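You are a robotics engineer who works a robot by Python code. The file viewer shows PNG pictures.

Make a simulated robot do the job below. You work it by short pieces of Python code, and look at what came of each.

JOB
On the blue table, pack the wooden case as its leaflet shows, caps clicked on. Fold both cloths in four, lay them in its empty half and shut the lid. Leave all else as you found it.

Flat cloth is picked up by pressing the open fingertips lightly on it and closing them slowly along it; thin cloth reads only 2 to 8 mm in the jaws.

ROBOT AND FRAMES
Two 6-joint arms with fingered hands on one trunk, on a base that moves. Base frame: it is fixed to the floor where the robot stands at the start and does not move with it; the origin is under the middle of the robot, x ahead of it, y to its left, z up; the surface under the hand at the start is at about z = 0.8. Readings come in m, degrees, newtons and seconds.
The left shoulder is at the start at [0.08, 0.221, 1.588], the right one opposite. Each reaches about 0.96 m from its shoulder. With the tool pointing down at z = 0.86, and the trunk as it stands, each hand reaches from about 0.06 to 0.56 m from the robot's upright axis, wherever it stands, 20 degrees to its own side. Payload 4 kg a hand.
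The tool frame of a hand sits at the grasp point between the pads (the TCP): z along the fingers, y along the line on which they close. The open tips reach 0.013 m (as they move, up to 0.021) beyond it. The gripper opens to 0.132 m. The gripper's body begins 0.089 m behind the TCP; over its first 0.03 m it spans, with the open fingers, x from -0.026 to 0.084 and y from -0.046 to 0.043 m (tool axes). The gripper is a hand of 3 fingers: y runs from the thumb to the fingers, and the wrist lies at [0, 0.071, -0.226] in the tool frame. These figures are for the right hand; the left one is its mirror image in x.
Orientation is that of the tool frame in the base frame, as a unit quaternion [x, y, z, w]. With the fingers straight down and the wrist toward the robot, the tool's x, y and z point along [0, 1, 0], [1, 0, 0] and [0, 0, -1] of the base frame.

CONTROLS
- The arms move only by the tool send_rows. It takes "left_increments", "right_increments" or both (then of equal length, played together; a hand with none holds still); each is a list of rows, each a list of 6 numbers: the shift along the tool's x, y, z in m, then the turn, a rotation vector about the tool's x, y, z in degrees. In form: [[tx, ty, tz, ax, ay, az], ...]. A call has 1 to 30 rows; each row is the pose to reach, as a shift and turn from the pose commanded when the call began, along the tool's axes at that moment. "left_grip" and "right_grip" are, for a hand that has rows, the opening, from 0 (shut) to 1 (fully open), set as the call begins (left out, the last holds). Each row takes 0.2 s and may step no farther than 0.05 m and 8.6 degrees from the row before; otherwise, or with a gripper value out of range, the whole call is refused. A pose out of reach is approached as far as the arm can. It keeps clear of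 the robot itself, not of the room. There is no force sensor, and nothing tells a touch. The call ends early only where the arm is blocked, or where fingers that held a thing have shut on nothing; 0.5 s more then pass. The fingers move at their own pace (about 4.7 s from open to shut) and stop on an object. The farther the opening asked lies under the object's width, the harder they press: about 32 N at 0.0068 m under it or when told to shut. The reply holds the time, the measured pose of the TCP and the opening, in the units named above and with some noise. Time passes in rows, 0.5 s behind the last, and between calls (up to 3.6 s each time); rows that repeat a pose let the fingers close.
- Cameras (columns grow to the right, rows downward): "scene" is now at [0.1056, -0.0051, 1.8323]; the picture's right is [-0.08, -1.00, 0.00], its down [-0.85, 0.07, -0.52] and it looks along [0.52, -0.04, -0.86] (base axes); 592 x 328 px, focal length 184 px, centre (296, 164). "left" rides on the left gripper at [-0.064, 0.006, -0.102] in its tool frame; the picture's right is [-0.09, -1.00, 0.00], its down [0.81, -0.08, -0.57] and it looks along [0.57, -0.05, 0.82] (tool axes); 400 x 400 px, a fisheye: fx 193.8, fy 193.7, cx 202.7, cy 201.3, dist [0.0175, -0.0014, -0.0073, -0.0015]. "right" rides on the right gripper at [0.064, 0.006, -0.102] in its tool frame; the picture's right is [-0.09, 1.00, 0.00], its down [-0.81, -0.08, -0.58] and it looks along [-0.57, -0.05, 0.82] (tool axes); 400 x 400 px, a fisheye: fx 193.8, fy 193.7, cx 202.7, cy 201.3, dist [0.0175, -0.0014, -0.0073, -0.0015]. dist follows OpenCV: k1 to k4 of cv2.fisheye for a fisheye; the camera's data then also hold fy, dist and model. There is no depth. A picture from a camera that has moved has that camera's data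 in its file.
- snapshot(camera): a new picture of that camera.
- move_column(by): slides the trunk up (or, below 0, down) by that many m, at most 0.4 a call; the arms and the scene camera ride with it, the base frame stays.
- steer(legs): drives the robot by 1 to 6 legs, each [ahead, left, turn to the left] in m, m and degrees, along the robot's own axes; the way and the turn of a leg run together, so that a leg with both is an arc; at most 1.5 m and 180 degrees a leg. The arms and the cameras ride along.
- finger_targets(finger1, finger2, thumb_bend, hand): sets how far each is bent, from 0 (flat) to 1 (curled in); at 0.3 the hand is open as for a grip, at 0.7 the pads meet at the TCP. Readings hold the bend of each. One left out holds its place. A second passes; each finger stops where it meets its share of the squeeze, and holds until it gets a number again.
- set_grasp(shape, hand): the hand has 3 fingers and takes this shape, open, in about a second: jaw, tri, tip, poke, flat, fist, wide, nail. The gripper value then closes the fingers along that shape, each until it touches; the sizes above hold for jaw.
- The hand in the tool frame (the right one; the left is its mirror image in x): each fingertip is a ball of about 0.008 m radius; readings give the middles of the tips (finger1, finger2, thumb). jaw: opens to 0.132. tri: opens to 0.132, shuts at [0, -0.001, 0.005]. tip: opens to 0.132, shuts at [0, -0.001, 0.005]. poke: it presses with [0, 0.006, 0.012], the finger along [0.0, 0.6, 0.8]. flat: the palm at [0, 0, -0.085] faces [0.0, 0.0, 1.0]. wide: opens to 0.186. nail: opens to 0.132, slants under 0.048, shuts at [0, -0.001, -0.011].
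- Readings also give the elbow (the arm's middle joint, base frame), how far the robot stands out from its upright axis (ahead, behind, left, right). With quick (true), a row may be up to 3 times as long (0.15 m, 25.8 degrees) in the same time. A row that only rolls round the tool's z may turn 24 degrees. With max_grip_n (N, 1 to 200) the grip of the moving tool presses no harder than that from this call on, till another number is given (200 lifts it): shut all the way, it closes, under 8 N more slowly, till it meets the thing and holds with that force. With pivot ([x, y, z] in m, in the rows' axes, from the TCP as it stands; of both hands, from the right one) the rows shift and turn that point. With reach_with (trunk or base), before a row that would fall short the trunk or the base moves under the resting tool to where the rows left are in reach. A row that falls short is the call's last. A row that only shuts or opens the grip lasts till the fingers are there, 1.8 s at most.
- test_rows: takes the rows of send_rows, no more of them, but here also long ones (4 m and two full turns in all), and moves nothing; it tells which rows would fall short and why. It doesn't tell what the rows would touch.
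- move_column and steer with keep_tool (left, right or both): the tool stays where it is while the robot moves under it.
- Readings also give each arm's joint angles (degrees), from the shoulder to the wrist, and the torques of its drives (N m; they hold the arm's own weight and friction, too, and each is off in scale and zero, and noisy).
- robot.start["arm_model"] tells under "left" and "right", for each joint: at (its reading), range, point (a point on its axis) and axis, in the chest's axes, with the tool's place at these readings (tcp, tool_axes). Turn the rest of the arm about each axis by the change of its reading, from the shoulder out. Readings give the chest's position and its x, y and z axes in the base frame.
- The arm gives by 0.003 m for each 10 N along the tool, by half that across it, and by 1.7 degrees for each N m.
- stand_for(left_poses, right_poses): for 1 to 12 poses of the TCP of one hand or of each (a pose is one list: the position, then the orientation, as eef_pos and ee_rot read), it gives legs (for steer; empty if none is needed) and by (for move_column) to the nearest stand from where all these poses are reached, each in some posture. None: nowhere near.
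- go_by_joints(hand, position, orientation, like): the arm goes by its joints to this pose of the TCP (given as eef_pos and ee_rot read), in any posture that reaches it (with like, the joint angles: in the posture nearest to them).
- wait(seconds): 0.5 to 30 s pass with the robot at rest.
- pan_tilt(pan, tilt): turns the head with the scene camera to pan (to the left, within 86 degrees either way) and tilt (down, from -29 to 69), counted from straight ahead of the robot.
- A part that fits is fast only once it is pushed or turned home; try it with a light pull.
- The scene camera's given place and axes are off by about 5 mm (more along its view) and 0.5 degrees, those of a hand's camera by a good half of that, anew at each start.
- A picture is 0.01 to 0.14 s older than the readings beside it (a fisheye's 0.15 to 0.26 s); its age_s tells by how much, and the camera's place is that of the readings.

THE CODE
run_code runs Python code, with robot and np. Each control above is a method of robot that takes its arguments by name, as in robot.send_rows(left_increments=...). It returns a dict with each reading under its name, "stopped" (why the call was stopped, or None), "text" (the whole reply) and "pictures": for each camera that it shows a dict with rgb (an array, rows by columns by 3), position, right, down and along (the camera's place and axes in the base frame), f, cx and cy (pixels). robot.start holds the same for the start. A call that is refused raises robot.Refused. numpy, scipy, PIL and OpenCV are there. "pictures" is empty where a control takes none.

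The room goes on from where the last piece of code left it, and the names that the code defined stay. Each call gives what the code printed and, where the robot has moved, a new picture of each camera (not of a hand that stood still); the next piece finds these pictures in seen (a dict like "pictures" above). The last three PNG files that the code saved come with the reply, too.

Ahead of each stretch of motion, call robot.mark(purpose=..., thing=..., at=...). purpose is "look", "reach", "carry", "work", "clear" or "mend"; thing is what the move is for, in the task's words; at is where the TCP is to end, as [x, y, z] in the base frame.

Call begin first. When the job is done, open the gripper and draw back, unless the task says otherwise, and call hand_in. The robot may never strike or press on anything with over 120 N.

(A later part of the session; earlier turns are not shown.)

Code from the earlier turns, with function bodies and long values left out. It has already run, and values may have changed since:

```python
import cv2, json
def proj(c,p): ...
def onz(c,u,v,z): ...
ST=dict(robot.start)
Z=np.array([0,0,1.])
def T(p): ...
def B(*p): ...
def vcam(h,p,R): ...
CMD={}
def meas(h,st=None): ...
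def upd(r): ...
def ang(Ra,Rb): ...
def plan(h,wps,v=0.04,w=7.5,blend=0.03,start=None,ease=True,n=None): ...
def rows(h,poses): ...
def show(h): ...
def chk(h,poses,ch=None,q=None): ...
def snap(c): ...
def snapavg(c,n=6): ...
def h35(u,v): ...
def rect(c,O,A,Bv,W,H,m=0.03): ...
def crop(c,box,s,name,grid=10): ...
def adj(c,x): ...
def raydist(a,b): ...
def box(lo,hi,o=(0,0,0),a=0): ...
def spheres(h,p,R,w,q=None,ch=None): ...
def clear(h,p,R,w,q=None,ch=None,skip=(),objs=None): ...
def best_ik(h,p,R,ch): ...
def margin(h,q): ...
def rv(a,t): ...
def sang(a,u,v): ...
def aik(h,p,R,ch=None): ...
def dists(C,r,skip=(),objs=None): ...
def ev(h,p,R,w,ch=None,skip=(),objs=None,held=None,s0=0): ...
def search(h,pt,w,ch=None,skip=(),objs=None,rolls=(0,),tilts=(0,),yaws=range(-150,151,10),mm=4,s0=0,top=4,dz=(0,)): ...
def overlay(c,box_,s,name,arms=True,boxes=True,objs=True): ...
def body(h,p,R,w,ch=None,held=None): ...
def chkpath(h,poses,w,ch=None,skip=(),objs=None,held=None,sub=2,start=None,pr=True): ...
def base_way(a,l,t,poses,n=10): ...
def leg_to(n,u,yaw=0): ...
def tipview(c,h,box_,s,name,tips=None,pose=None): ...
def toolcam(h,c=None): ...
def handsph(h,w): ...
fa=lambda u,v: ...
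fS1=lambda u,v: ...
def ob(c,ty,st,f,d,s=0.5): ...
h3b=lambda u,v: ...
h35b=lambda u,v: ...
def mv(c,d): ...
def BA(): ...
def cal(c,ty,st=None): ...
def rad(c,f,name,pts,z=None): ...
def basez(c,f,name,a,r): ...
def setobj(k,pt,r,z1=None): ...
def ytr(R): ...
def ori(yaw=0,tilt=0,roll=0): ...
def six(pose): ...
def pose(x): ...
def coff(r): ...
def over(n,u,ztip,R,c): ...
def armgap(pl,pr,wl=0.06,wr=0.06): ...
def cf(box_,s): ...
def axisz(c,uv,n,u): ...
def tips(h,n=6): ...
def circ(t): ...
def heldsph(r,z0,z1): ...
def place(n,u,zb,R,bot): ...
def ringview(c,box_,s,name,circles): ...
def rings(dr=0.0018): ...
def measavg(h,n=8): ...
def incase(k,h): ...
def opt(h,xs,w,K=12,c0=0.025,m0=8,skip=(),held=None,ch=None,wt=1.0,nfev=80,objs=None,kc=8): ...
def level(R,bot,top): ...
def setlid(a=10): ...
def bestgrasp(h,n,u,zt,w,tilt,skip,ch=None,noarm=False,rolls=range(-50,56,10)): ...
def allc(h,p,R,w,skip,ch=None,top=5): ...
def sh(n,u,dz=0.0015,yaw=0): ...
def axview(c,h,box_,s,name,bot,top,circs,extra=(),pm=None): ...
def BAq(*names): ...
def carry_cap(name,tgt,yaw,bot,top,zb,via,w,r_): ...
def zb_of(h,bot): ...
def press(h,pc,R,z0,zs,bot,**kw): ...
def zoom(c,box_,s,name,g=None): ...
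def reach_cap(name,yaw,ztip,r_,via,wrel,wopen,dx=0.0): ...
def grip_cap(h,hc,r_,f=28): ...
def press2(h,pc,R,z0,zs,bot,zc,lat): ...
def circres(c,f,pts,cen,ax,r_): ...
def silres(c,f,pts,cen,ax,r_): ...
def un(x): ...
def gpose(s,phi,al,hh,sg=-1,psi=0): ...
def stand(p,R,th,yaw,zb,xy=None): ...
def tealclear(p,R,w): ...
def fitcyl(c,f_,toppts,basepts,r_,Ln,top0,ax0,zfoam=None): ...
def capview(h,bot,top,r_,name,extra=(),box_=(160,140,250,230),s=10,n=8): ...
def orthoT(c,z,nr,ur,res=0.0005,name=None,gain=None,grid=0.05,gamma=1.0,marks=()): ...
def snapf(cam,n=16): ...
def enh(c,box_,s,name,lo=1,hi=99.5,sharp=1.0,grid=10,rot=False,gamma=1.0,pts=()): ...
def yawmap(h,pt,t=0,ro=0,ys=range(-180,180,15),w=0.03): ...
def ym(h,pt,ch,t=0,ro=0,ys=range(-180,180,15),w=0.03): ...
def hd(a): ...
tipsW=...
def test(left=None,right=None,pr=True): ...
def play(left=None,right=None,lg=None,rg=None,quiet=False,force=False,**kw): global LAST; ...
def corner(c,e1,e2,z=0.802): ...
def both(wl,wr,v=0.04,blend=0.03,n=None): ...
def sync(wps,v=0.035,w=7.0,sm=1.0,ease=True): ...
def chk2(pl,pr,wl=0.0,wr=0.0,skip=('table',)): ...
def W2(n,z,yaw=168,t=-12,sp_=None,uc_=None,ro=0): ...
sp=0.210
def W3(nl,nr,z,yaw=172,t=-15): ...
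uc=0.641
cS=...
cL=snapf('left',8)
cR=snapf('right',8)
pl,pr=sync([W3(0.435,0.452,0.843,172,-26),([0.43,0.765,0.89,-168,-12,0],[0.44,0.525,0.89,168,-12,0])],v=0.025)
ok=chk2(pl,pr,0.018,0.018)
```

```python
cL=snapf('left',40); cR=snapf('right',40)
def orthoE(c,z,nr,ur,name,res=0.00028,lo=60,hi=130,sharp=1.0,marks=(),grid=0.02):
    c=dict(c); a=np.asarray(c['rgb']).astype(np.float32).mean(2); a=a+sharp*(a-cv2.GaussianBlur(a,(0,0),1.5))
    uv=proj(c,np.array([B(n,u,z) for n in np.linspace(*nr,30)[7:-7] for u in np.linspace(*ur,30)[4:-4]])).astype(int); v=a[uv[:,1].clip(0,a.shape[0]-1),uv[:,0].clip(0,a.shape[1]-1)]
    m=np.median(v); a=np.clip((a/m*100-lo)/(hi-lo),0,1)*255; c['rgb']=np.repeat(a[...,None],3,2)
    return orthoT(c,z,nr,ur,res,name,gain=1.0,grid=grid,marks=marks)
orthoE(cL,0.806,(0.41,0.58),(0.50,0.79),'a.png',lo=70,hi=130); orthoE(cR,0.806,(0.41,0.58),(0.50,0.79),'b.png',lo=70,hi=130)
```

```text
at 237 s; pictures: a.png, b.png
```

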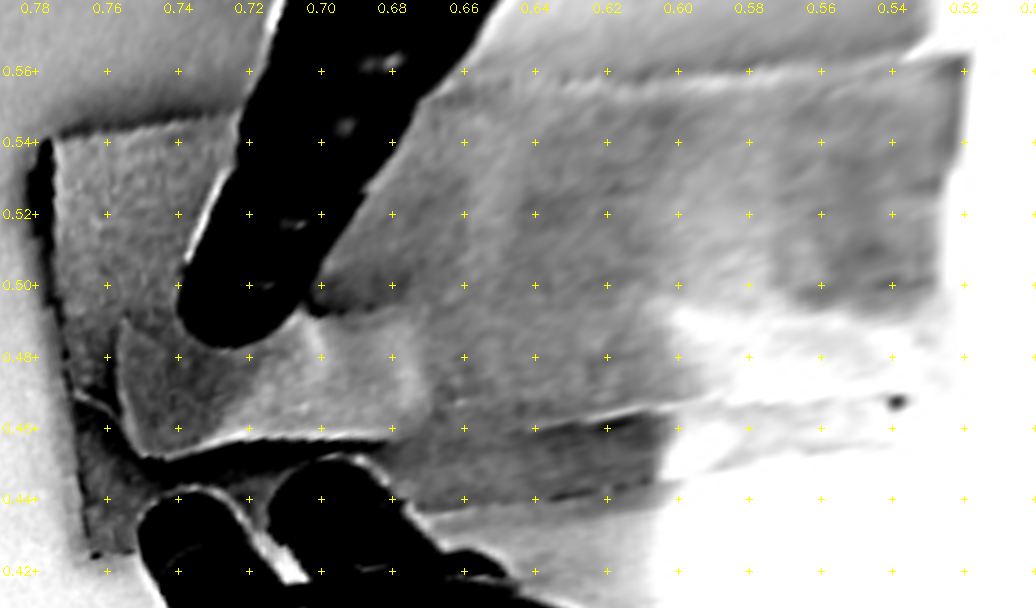

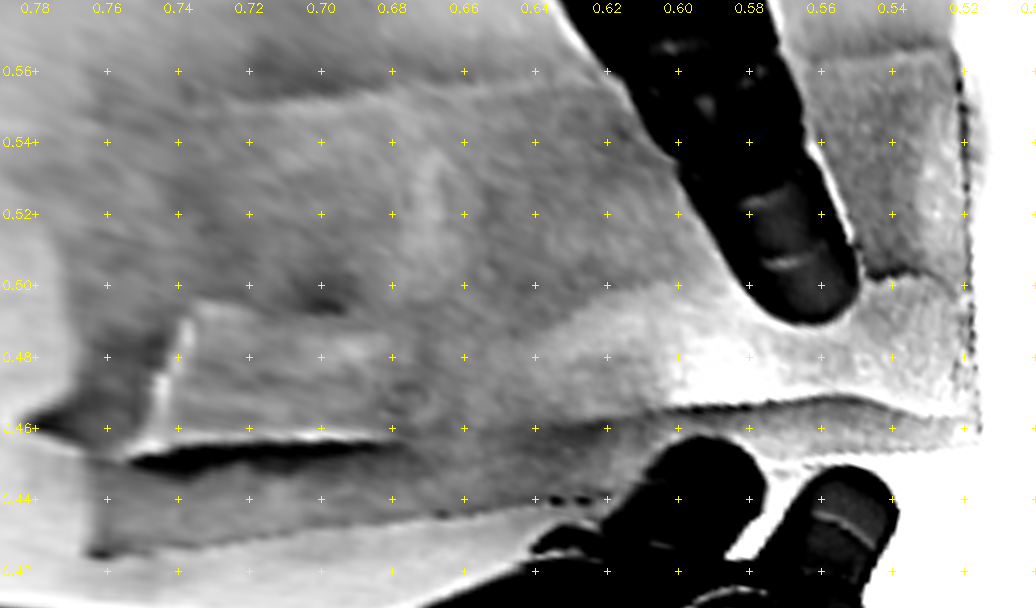

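```python
def pinpose(th,yaw,w,dz,zs):
    """thumb tip touches surface height zs at th (n,u); the fingers' surface lies dz higher"""
    t=np.degrees(np.arcsin((dz+0.0014)/(w+0.0165))); R=ori(yaw,t)
    return (B(th[0],th[1],zs+0.008)-R@np.array([0,-(w/2+0.0085),0.0038]),R)
yS=186.0; w0=0.018
thL=np.array([0.4855,0.733])-(w0+0.0165)*hd(yS); thR=np.array([0.4945,0.552])-(w0+0.0165)*hd(yS)
zs=0.8039-0.0025
aL=pinpose(thL,yS,w0,0.0017,zs); aR=pinpose(thR,yS,w0,0.0017,zs); print(six(aL),six(aR))
up_=np.array([0,0,1,0,0,0.])
pl,pr=sync([(six(aL)+up_*0.035,six(aR)+up_*0.035),(six(aL)+up_*0.016,six(aR)+up_*0.016)],v=0.03)
ok=chk2(pl,pr,w0,w0); print(ok)
eL_=pinpose(thL,yS,0.09,0.0017,zs); eR_=pinpose(thR,yS,0.09,0.0017,zs); print(armgap(eL_,eR_,0.09,0.09),ev('left',*eL_,0.09,skip=('table',)),ev('right',*eR_,0.09,skip=('table',)))
if ok:
    robot.mark(purpose='mend',thing='light grey cloth: turned-back hem',at=[float(x) for x in aL[0]])
    play(left=pl,right=pr)
    cL=snapf('left',20); cR=snapf('right',20)
    enh(cL,(110,100,310,300),5,'a.png',grid=20,lo=20,pts=[B(*T(x)[:2],0.806) for x in tipsW('left')]); enh(cR,(100,100,300,300),5,'b.png',grid=20,lo=20,hi=90,pts=[B(*T(x)[:2],0.806) for x in tipsW('right')])
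```

```text
[   0.5028    0.7348    0.8148 -174.        5.1553    0.    ] [   0.5118    0.5538    0.8148 -174.        5.1553    0.    ]
left 6 rows: m33/219 m35/196 m38/173 m34/153 m32/144 m32/142
right 6 rows: m35/109 m37/112 m36/115 m26/95 m22/88 m22/86
gap 0.073 dist [231, 216, 201, 188, 182, 181]
True
0.078 (44.8, 0.1765, 'wall', 16) (32.0, 0.0921, 'cleft', 34)
left T [0.5033 0.7347 0.8316] err [ 0.0005 -0.0001  0.0008] ang 0.3 w 0.0178 q [-26.1, -15.7, 0.0, 97.1, -22.5, -52.9, -138.7]
right T [0.5117 0.5535 0.8303] err [-0.0001 -0.0003 -0.0005] ang 0.3 w 0.0178 q [-29.4, -12.6, 0.0, 94.4, -16.7, -50.6, -149.4]
at 239 s; pictures: scene, right, left, a.png, b.png
```

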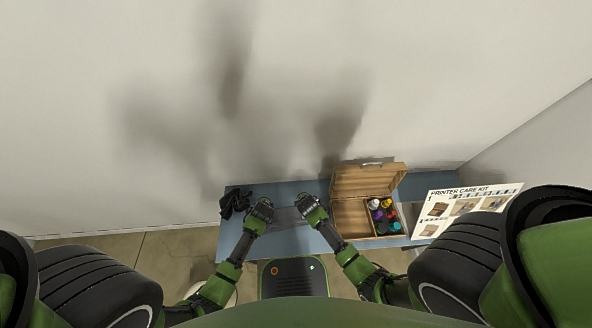

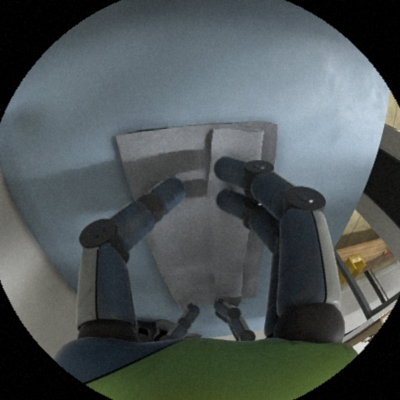

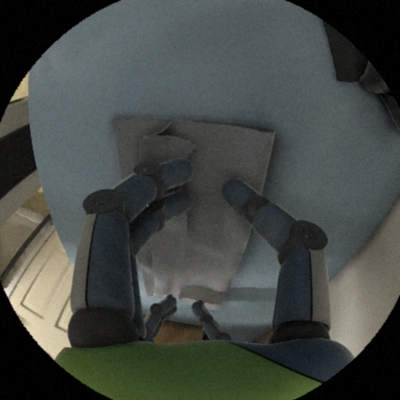

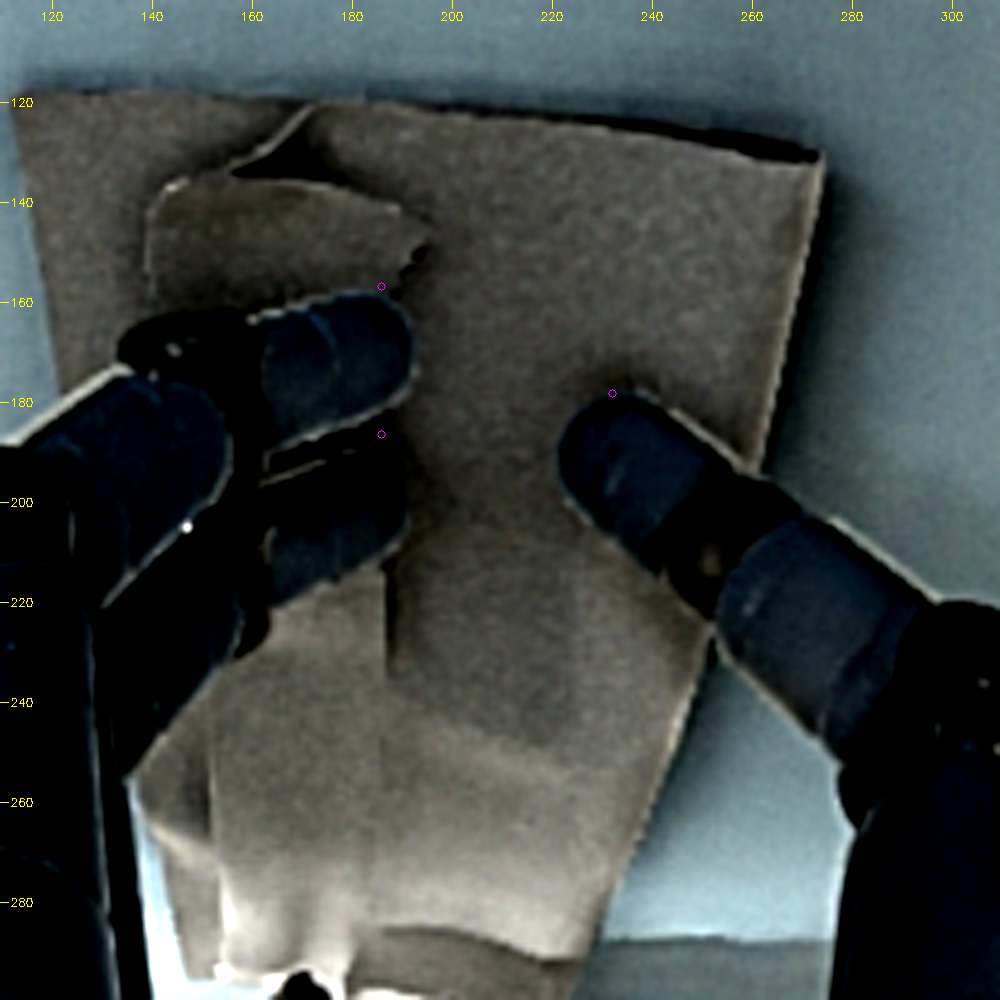

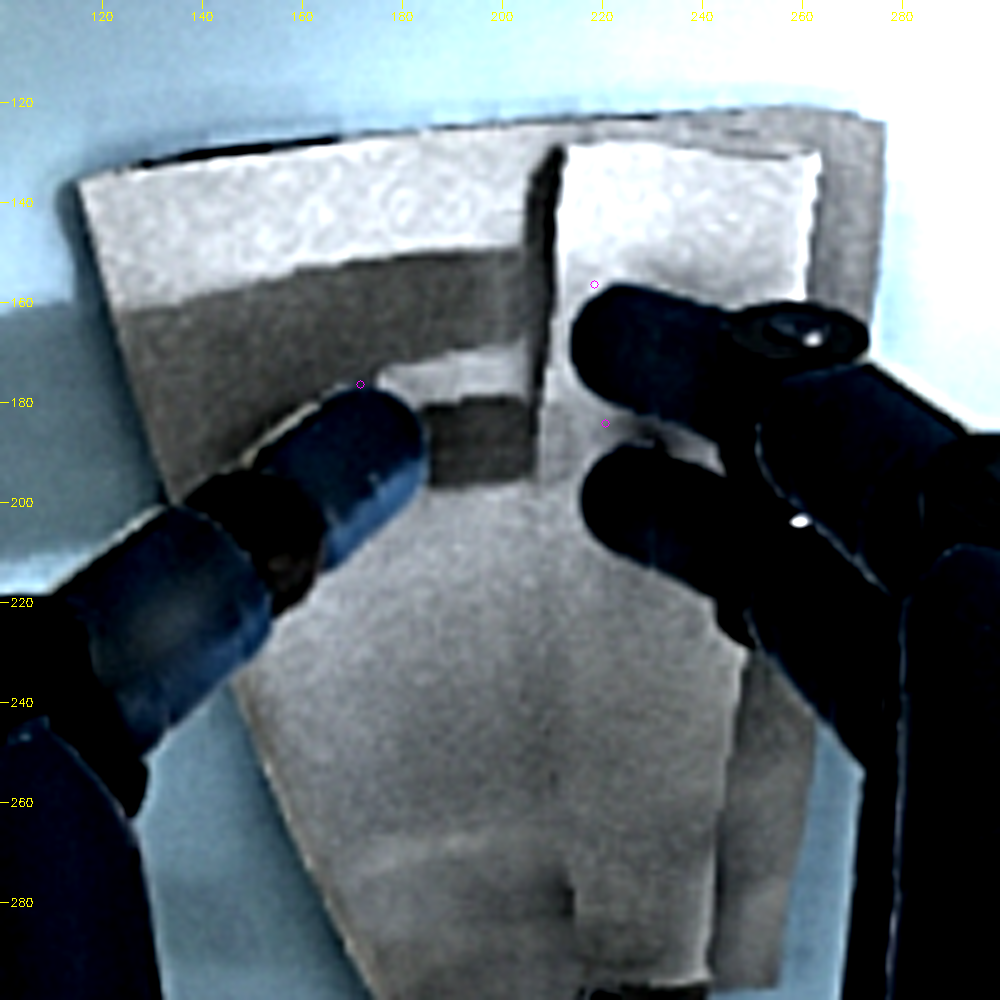

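```python
thL=thL+0.004*hd(yS)
aL=pinpose(thL,yS,w0,0.0017,zs); aR=pinpose(thR,yS,w0,0.0017,zs)
play(left=[(aL[0]+Z*d,aL[1]) for d in(0.008,0.003,0)],right=[(aR[0]+Z*d,aR[1]) for d in(0.008,0.003,0)]); print(ST['left_joint torques'],ST['right_joint torques'])
gL=meas('left')[0][2]-aL[0][2]; gR=meas('right')[0][2]-aR[0][2]; print(gL,gR,ST['left_fingertips'],ST['right_fingertips'])
cL=snapf('left',10); cR=snapf('right',10)
enh(cL,(100,100,320,300),4,'a.png',grid=20,lo=10,gamma=0.7); enh(cR,(100,100,320,300),4,'b.png',grid=20,lo=10,hi=95,gamma=0.8)
```

```text
left T [0.4997 0.734  0.8172] err [ 0.0009 -0.0004  0.0024] ang 0.5 w 0.0182 q [-26.6, -15.5, 0.0, 94.4, -23.7, -50.6, -136.7]
right T [0.5123 0.5538 0.8168] err [ 0.0005 -0.0001  0.002 ] ang 0.2 w 0.0178 q [-29.5, -12.0, 0.0, 91.5, -17.6, -48.1, -148.3]
[-0.63, 0.76, 0.0, 7.01, -0.24, 0.09, 0.13] [-0.61, 2.68, 0.89, 5.7, 0.12, 0.23, 0.19]
0.0024429077967065282 0.0020429077967064613 [[-0.0122, 0.0173, 0.0051], [0.012, 0.0161, 0.0049], [0.0002, -0.0174, 0.0035]] [[0.0109, 0.0168, 0.0051], [-0.012, 0.0173, 0.0056], [-0.0006, -0.0173, 0.0035]]
at 240 s; pictures: scene, right, left, a.png, b.png
```

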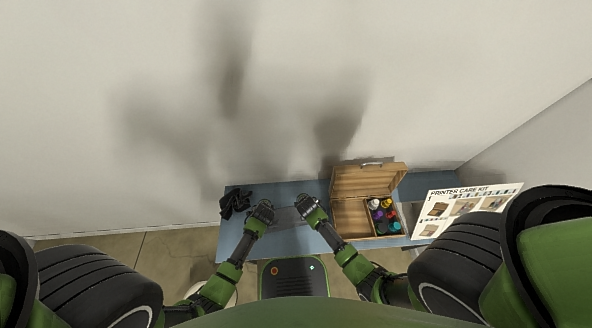

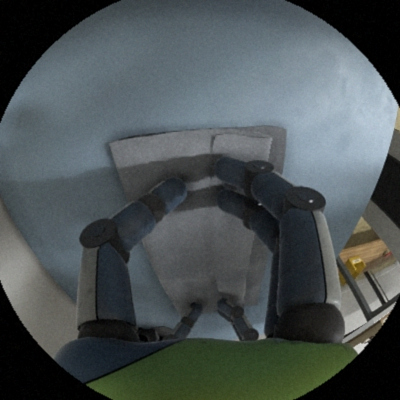

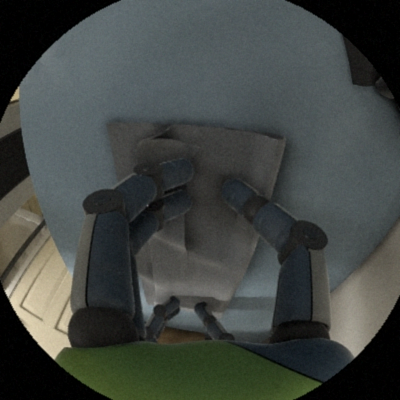

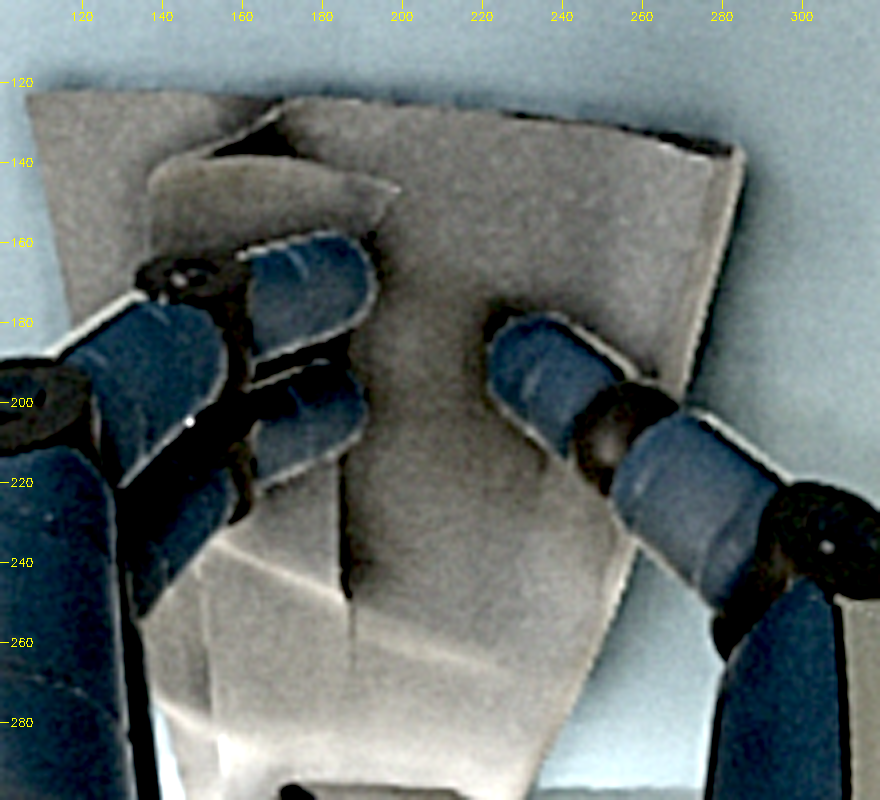

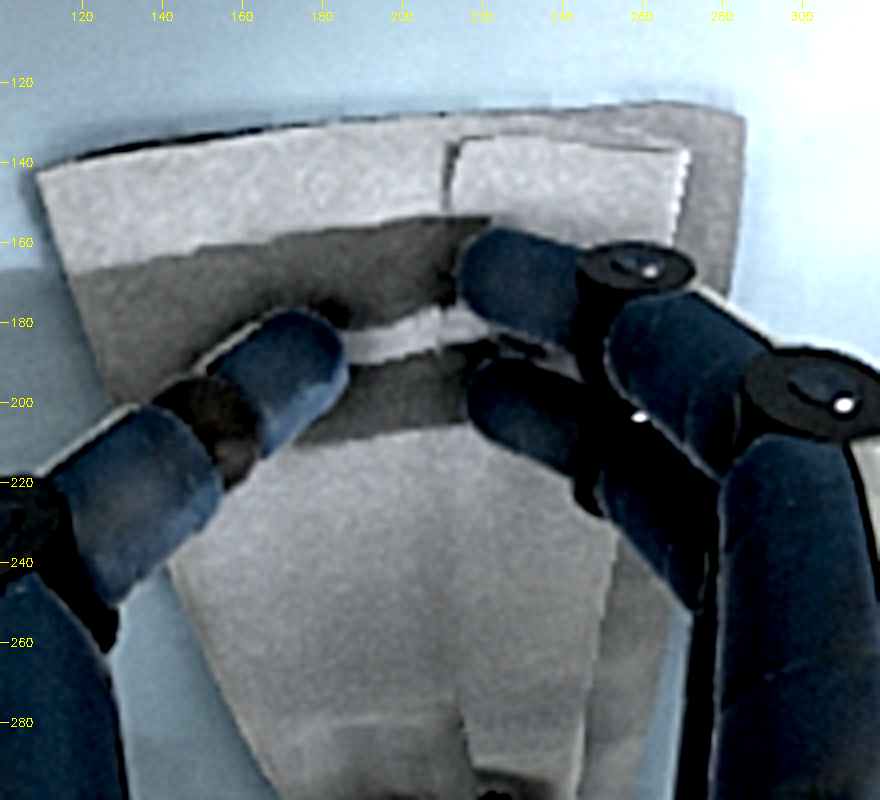

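```python
ws=np.linspace(w0,0.046,6)[1:]
play(left=[pinpose(thL,yS,w,0.0017,zs) for w in ws],right=[pinpose(thR,yS,w,0.0017,zs) for w in ws],lg=0.046/0.132,rg=0.046/0.132); print(ST['left_fingertips'],ST['right_fingertips'])
cL=snapf('left',10); cR=snapf('right',10)
enh(cL,(80,100,320,320),4,'a.png',grid=20,lo=10,gamma=0.7); enh(cR,(90,100,330,320),4,'b.png',grid=20,lo=10,hi=95,gamma=0.8)
```

```text
left T [0.4848 0.7326 0.8156] err [ 0.     -0.0003  0.0008] ang 0.3 w 0.0238 q [-29.6, -18.2, 0.0, 95.9, -27.9, -49.2, -131.1]
right T [0.498  0.5528 0.8146] err [ 0.0003  0.0004 -0.0002] ang 0.2 w 0.0241 q [-31.6, -14.8, 0.0, 93.2, -21.1, -46.1, -144.0]
[[-0.0117, 0.013, 0.0034], [0.0119, 0.0145, 0.0038], [0.0003, -0.0176, 0.0018]] [[0.0119, 0.0132, 0.0026], [-0.0123, 0.0145, 0.0025], [0.0, -0.0176, 0.0021]]
at 242 s; pictures: scene, right, left, a.png, b.png
```

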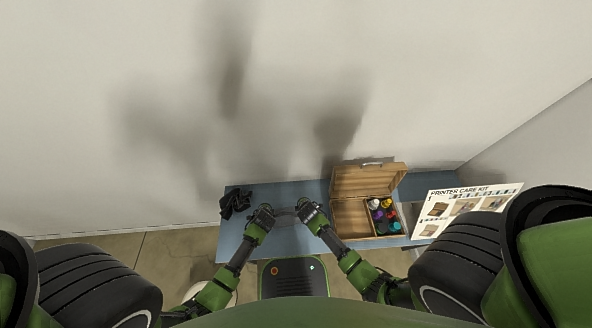

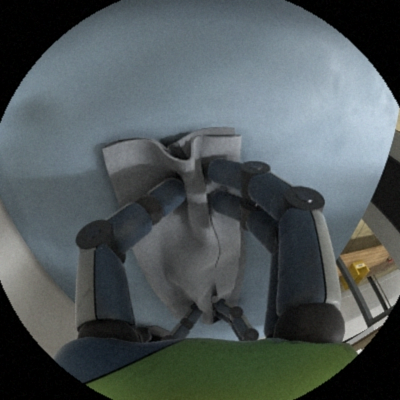

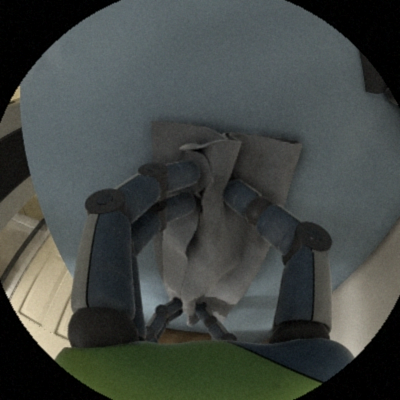

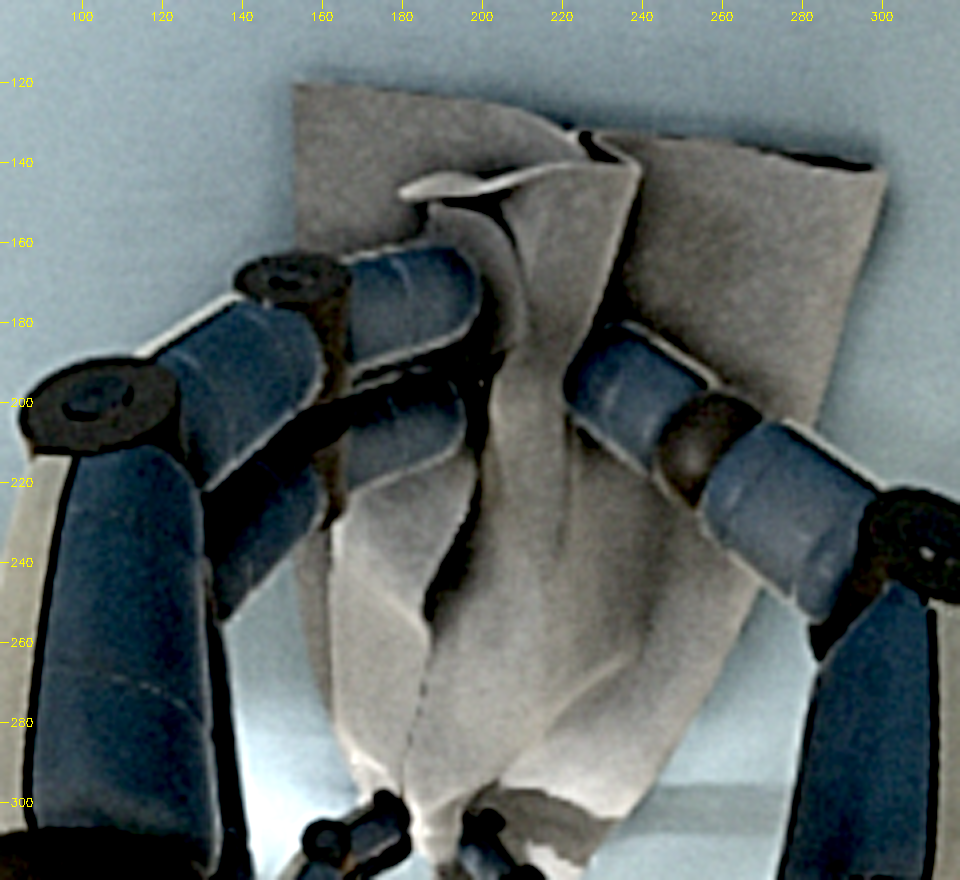

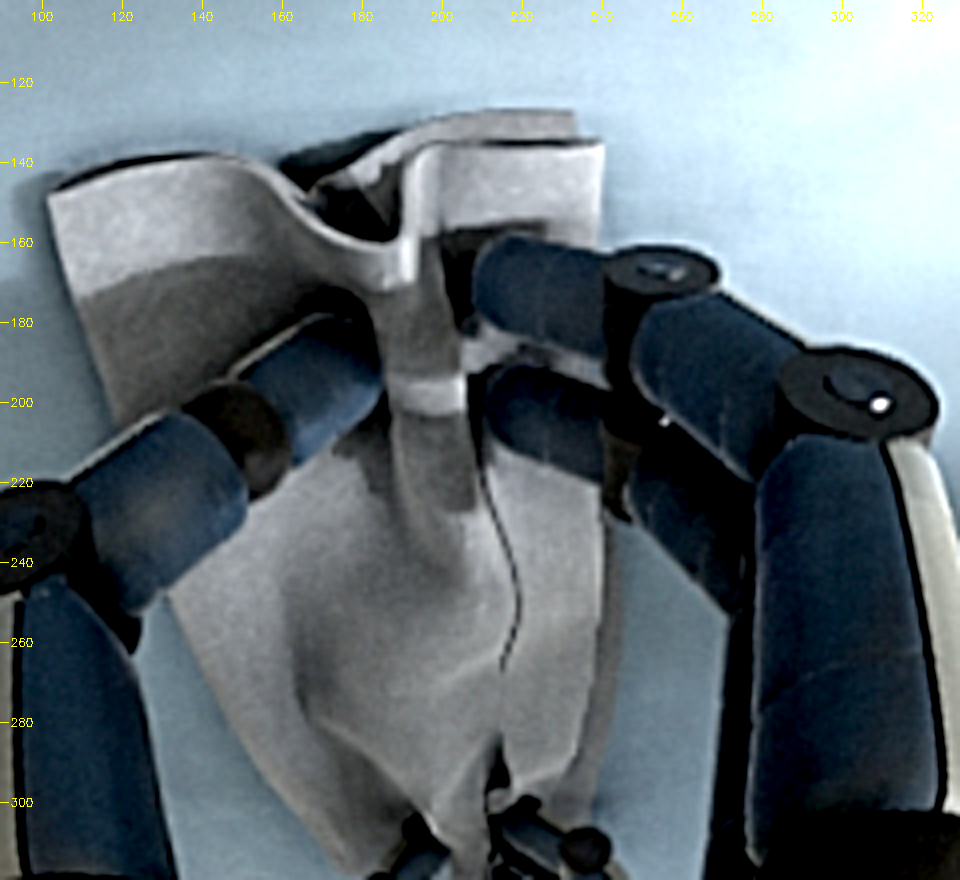

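```python
print(LAST['text'])
```

```text
t: 241.4
left_eef_pos: [0.7151, 0.5102, 0.8156]
left_ee_rot: [-0.609, 0.793, 0.017, -0.015]
left_width: 0.0238
left_shape: jaw
left_bend: [0.68, 0.67, 0.62]
left_fingertips: [[-0.0117, 0.013, 0.0034], [0.0119, 0.0145, 0.0038], [0.0003, -0.0176, 0.0018]]
left_joint angles: [-29.6, -18.2, 0.0, 95.9, -27.9, -49.2, -131.1]
left_joint torques: [0.18, 0.88, 0.57, 9.12, -0.62, 0.38, 0.04]
left_elbow: [0.449, 0.779, 1.154]
right_eef_pos: [0.663, 0.3376, 0.8146]
right_ee_rot: [-0.608, 0.794, 0.021, -0.015]
right_width: 0.0241
right_shape: jaw
right_bend: [0.68, 0.67, 0.62]
right_fingertips: [[0.0119, 0.0132, 0.0026], [-0.0123, 0.0145, 0.0025], [0.0, -0.0176, 0.0021]]
right_joint angles: [-31.6, -14.8, 0.0, 93.2, -21.1, -46.1, -144.0]
right_joint torques: [0.01, 2.92, 0.67, 7.96, -0.1, 0.21, 0.07]
right_elbow: [0.284, 0.293, 1.15]
left joints allow a turn about the tool's z of: [20.0, -110.0]
right joints allow a turn about the tool's z of: [120.0, -10.0]
trunk travel left (down, up): [-0.775, 0.065]
robot x, y, heading: [0.3469, 0.5382, -21.3]
stands out: [0.43, 0.29, 0.33, 0.32]
chest position: [0.3478, 0.5385, 1.5223]
chest axes: [[0.9329, -0.3601, -0.0007], [0.3601, 0.9329, 0.0], [0.0007, -0.0002, 1.0]]
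head pan, tilt: [-4.5, 58.6]
at 242 s; pictures: none, as the robot has not moved
```

```python
r=upd(robot.finger_targets(finger1=0.54,finger2=0.54,hand='right')); print(r['stopped'],r['right_bend'],r['right_fingertips'],r['right_width'],T(meas('right')[0]-CMD['right'][0]))
cR=snapf('right',10); enh(cR,(90,100,330,320),4,'b.png',grid=20,lo=10,hi=95,gamma=0.8)
```

```text
None [0.54, 0.55, 0.63] [[0.0118, 0.0342, 0.0047], [-0.0123, 0.0327, 0.0055], [-0.0001, -0.0186, 0.0036]] 0.0389 [0.0004 0.0006 0.0009]
at 243 s; pictures: scene, right, b.png
```

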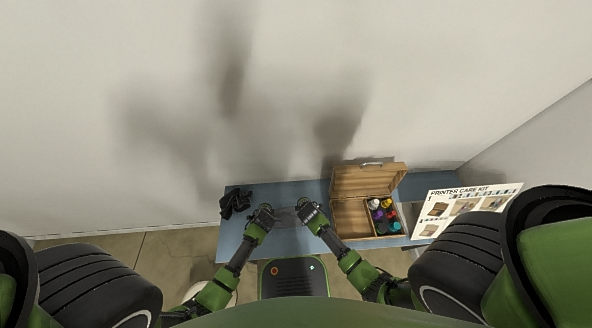

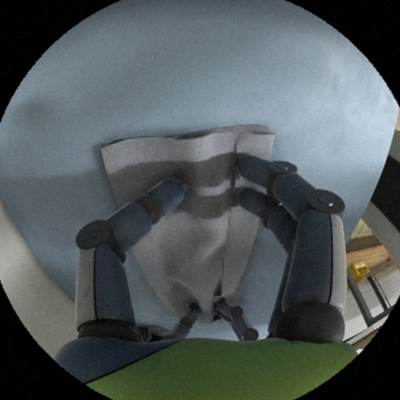

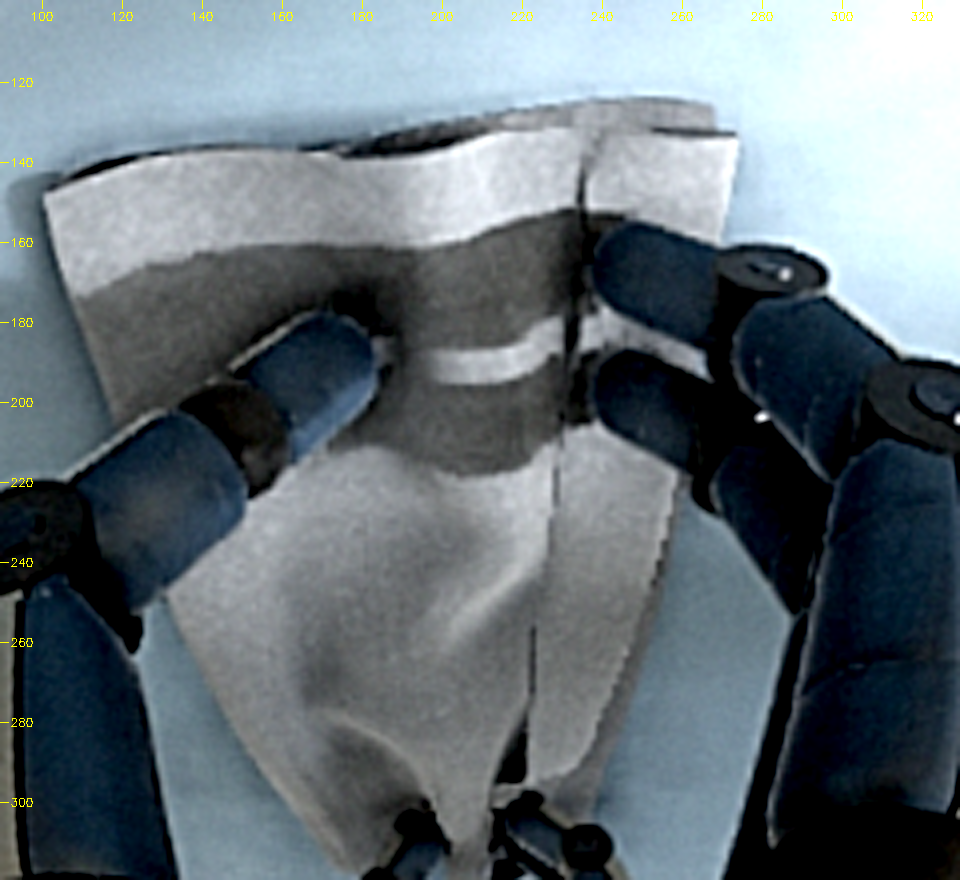

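```python
r=upd(robot.finger_targets(finger1=0.46,finger2=0.46,hand='left')); print(r['stopped'],r['left_bend'],r['left_fingertips'],r['left_width'],T(meas('left')[0]-CMD['left'][0]))
cL=snapf('left',10); enh(cL,(70,100,320,320),4,'a.png',grid=20,lo=10,gamma=0.7)
orthoT(cL,0.805,(0.39,0.58),(0.50,0.80),0.0003,'b.png',grid=0.02,gamma=0.8); cR=snapf('right',10); orthoT(cR,0.805,(0.39,0.58),(0.50,0.80),0.0003,'c.png',grid=0.02,gamma=0.8)
```

```text
None [0.47, 0.47, 0.63] [[-0.0123, 0.0453, 0.0056], [0.0116, 0.0461, 0.0046], [0.0002, -0.02, 0.004]] 0.0528 [ 0.0001 -0.0002  0.0015]
at 244 s; pictures: scene, left, a.png, b.png, c.png
```

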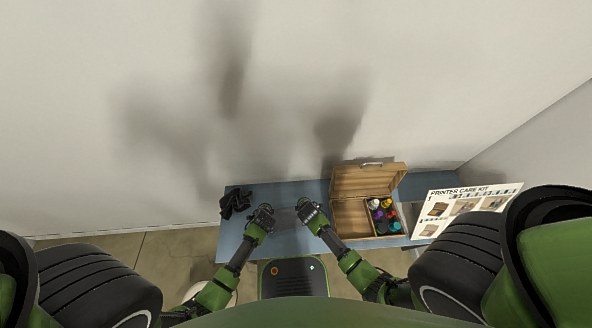

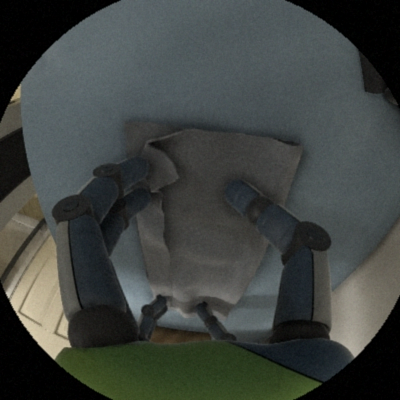

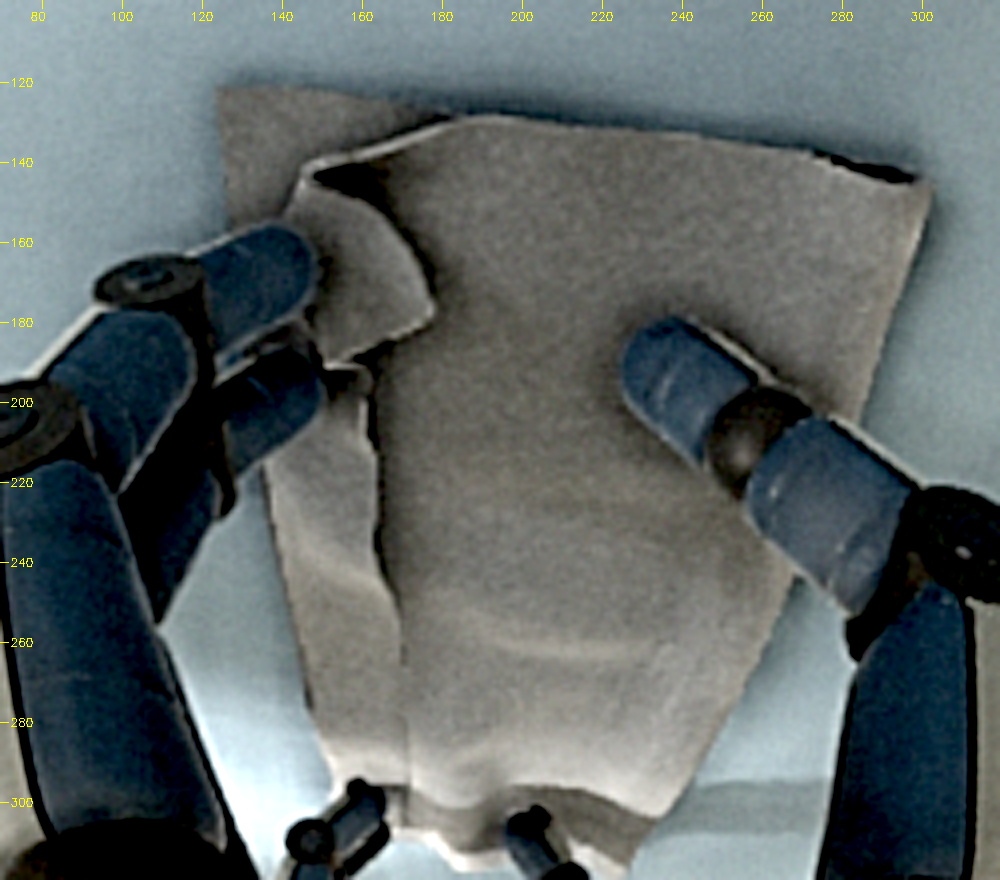

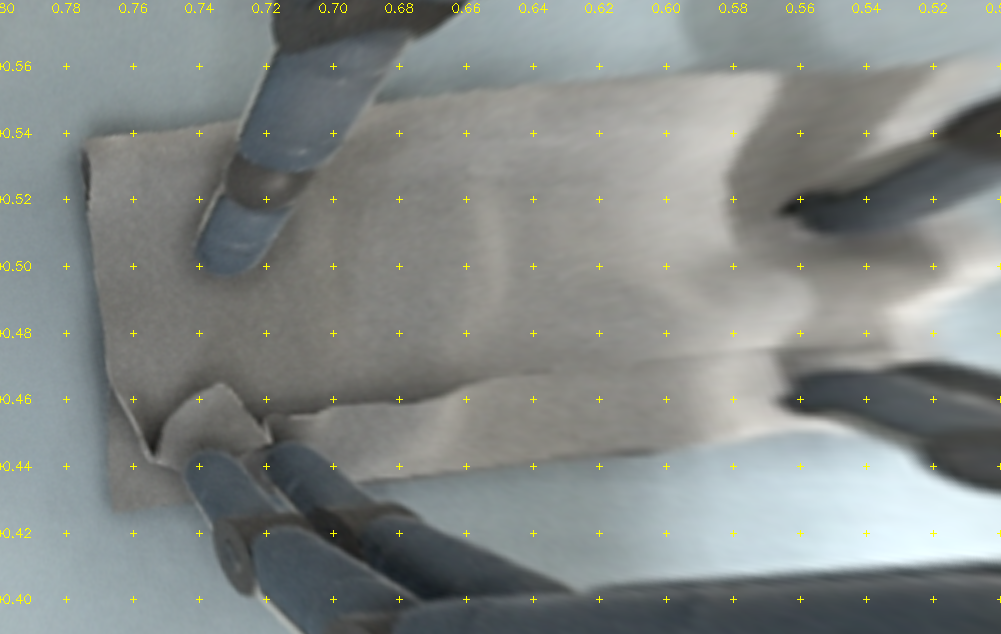

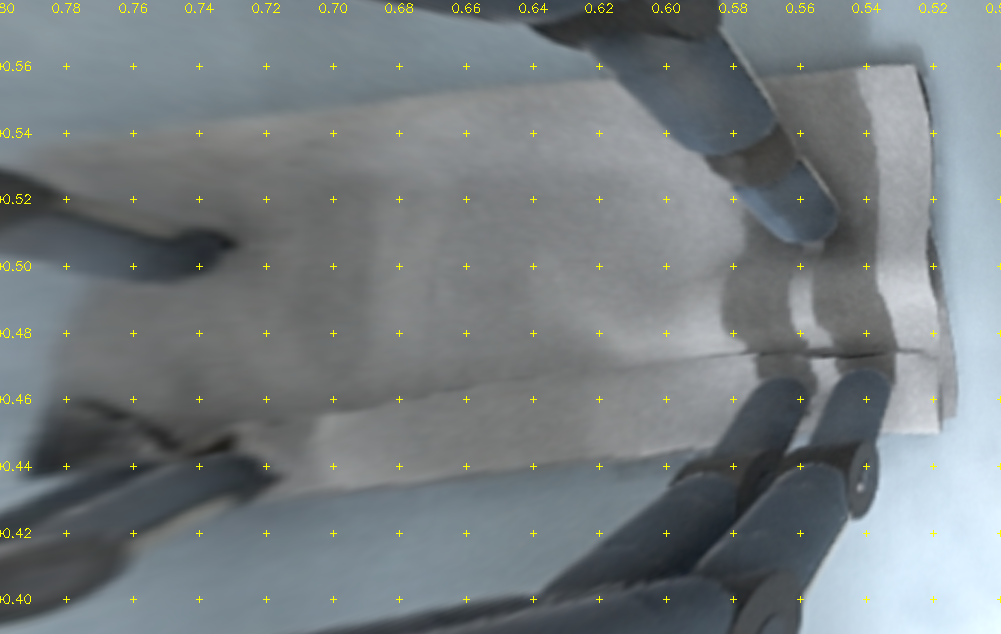

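```python
def retilt(h,t,zb):
    p,R=CMD[h]; tp=np.array(ST[h+'_fingertips'][2]); th=T(p+R@tp); R2=ori(six(CMD[h])[3],t); return (B(th[0],th[1],zb+0.008)-R2@tp,R2)
play(left=[retilt('left',1.8,0.8033-0.003)],right=[retilt('right',1.8,0.8033-0.003)])
for h in('right','left'):
    r=upd(robot.finger_targets(finger1=0.30,finger2=0.30,hand=h)); print(r['stopped'],r[h+'_bend'],r[h+'_fingertips'],T(meas(h)[0]-CMD[h][0]))
cL=snapf('left',10); cR=snapf('right',10)
orthoT(cL,0.804,(0.37,0.58),(0.50,0.80),0.0003,'b.png',grid=0.02,gamma=0.8); orthoT(cR,0.804,(0.37,0.58),(0.50,0.80),0.0003,'c.png',grid=0.02,gamma=0.8)
```

```text
left T [0.485  0.7329 0.8157] err [ 0.0003 -0.      0.0028] ang 0.3 w 0.0531 q [-29.8, -18.6, 0.0, 96.0, -28.8, -48.4, -130.2]
right T [0.498  0.5529 0.8154] err [0.0004 0.0006 0.0029] ang 0.3 w 0.0389 q [-32.0, -15.3, 0.0, 93.4, -22.3, -45.3, -142.9]
None [0.42, 0.41, 0.63] [[0.0119, 0.0535, 0.0072], [-0.012, 0.0566, 0.0073], [0.0009, -0.0175, 0.003]] [0.0006 0.001  0.0028]
None [0.32, 0.33, 0.63] [[-0.0116, 0.0715, 0.006], [0.0117, 0.0688, 0.0061], [0.0, -0.0192, 0.0024]] [ 0.0008 -0.0001  0.0026]
at 248 s; pictures: scene, right, left, b.png, c.png
```

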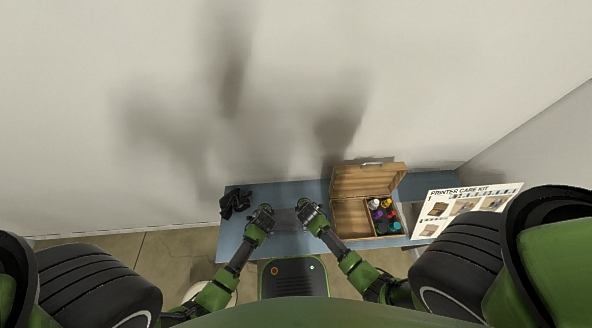

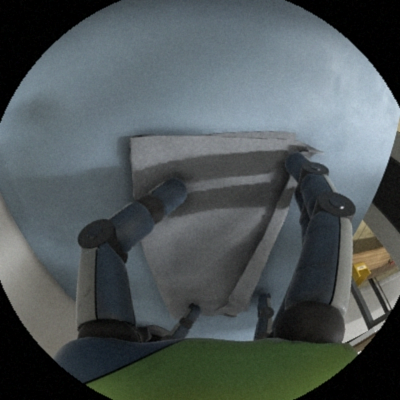

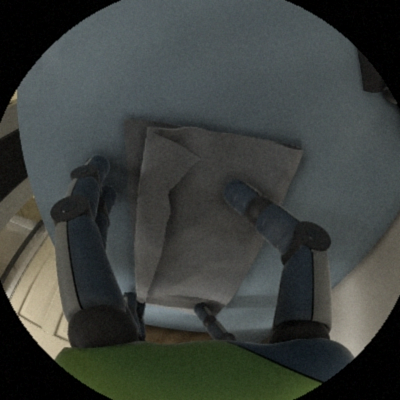

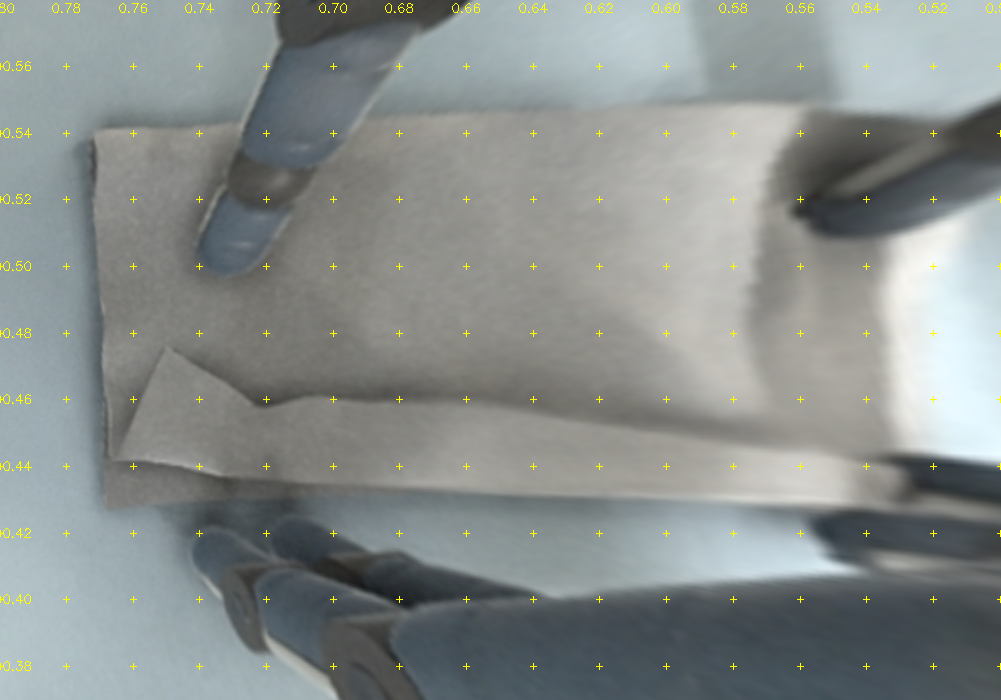

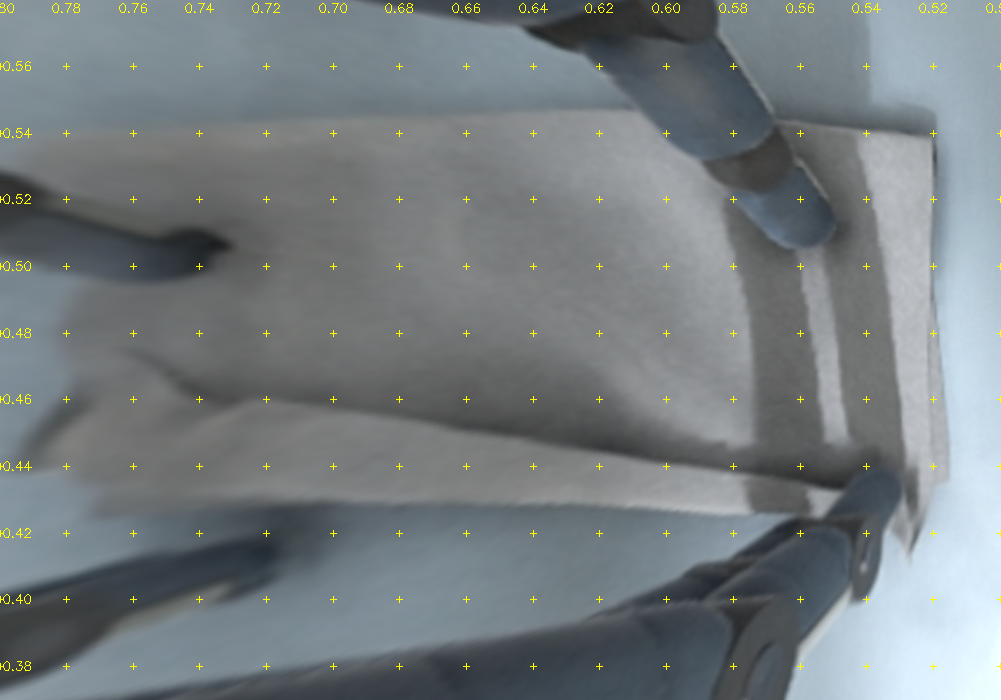

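```python
print([T(x).round(4) for x in tipsW('right')],ST['right_bend']); print([T(x).round(4) for x in tipsW('left')],ST['left_bend'])
enh(cR,(200,120,345,325),5,'a.png',grid=20,lo=5,hi=97,gamma=0.8); enh(cL,(95,110,230,325),5,'b.png',grid=20,lo=5,hi=97,gamma=0.8)
cS=snapf('scene',20); enh(cS,(250,195,320,240),14,'c.png')
```

```text
[array([0.4361, 0.5347, 0.81  ]), array([0.4233, 0.5567, 0.8131]), array([0.5155, 0.5546, 0.8115])] [0.37, 0.3, 0.64]
[array([0.413 , 0.7368, 0.8113]), array([0.4181, 0.7139, 0.8113]), array([0.5044, 0.7348, 0.8126])] [0.32, 0.33, 0.63]
at 248 s; pictures: a.png, b.png, c.png
```

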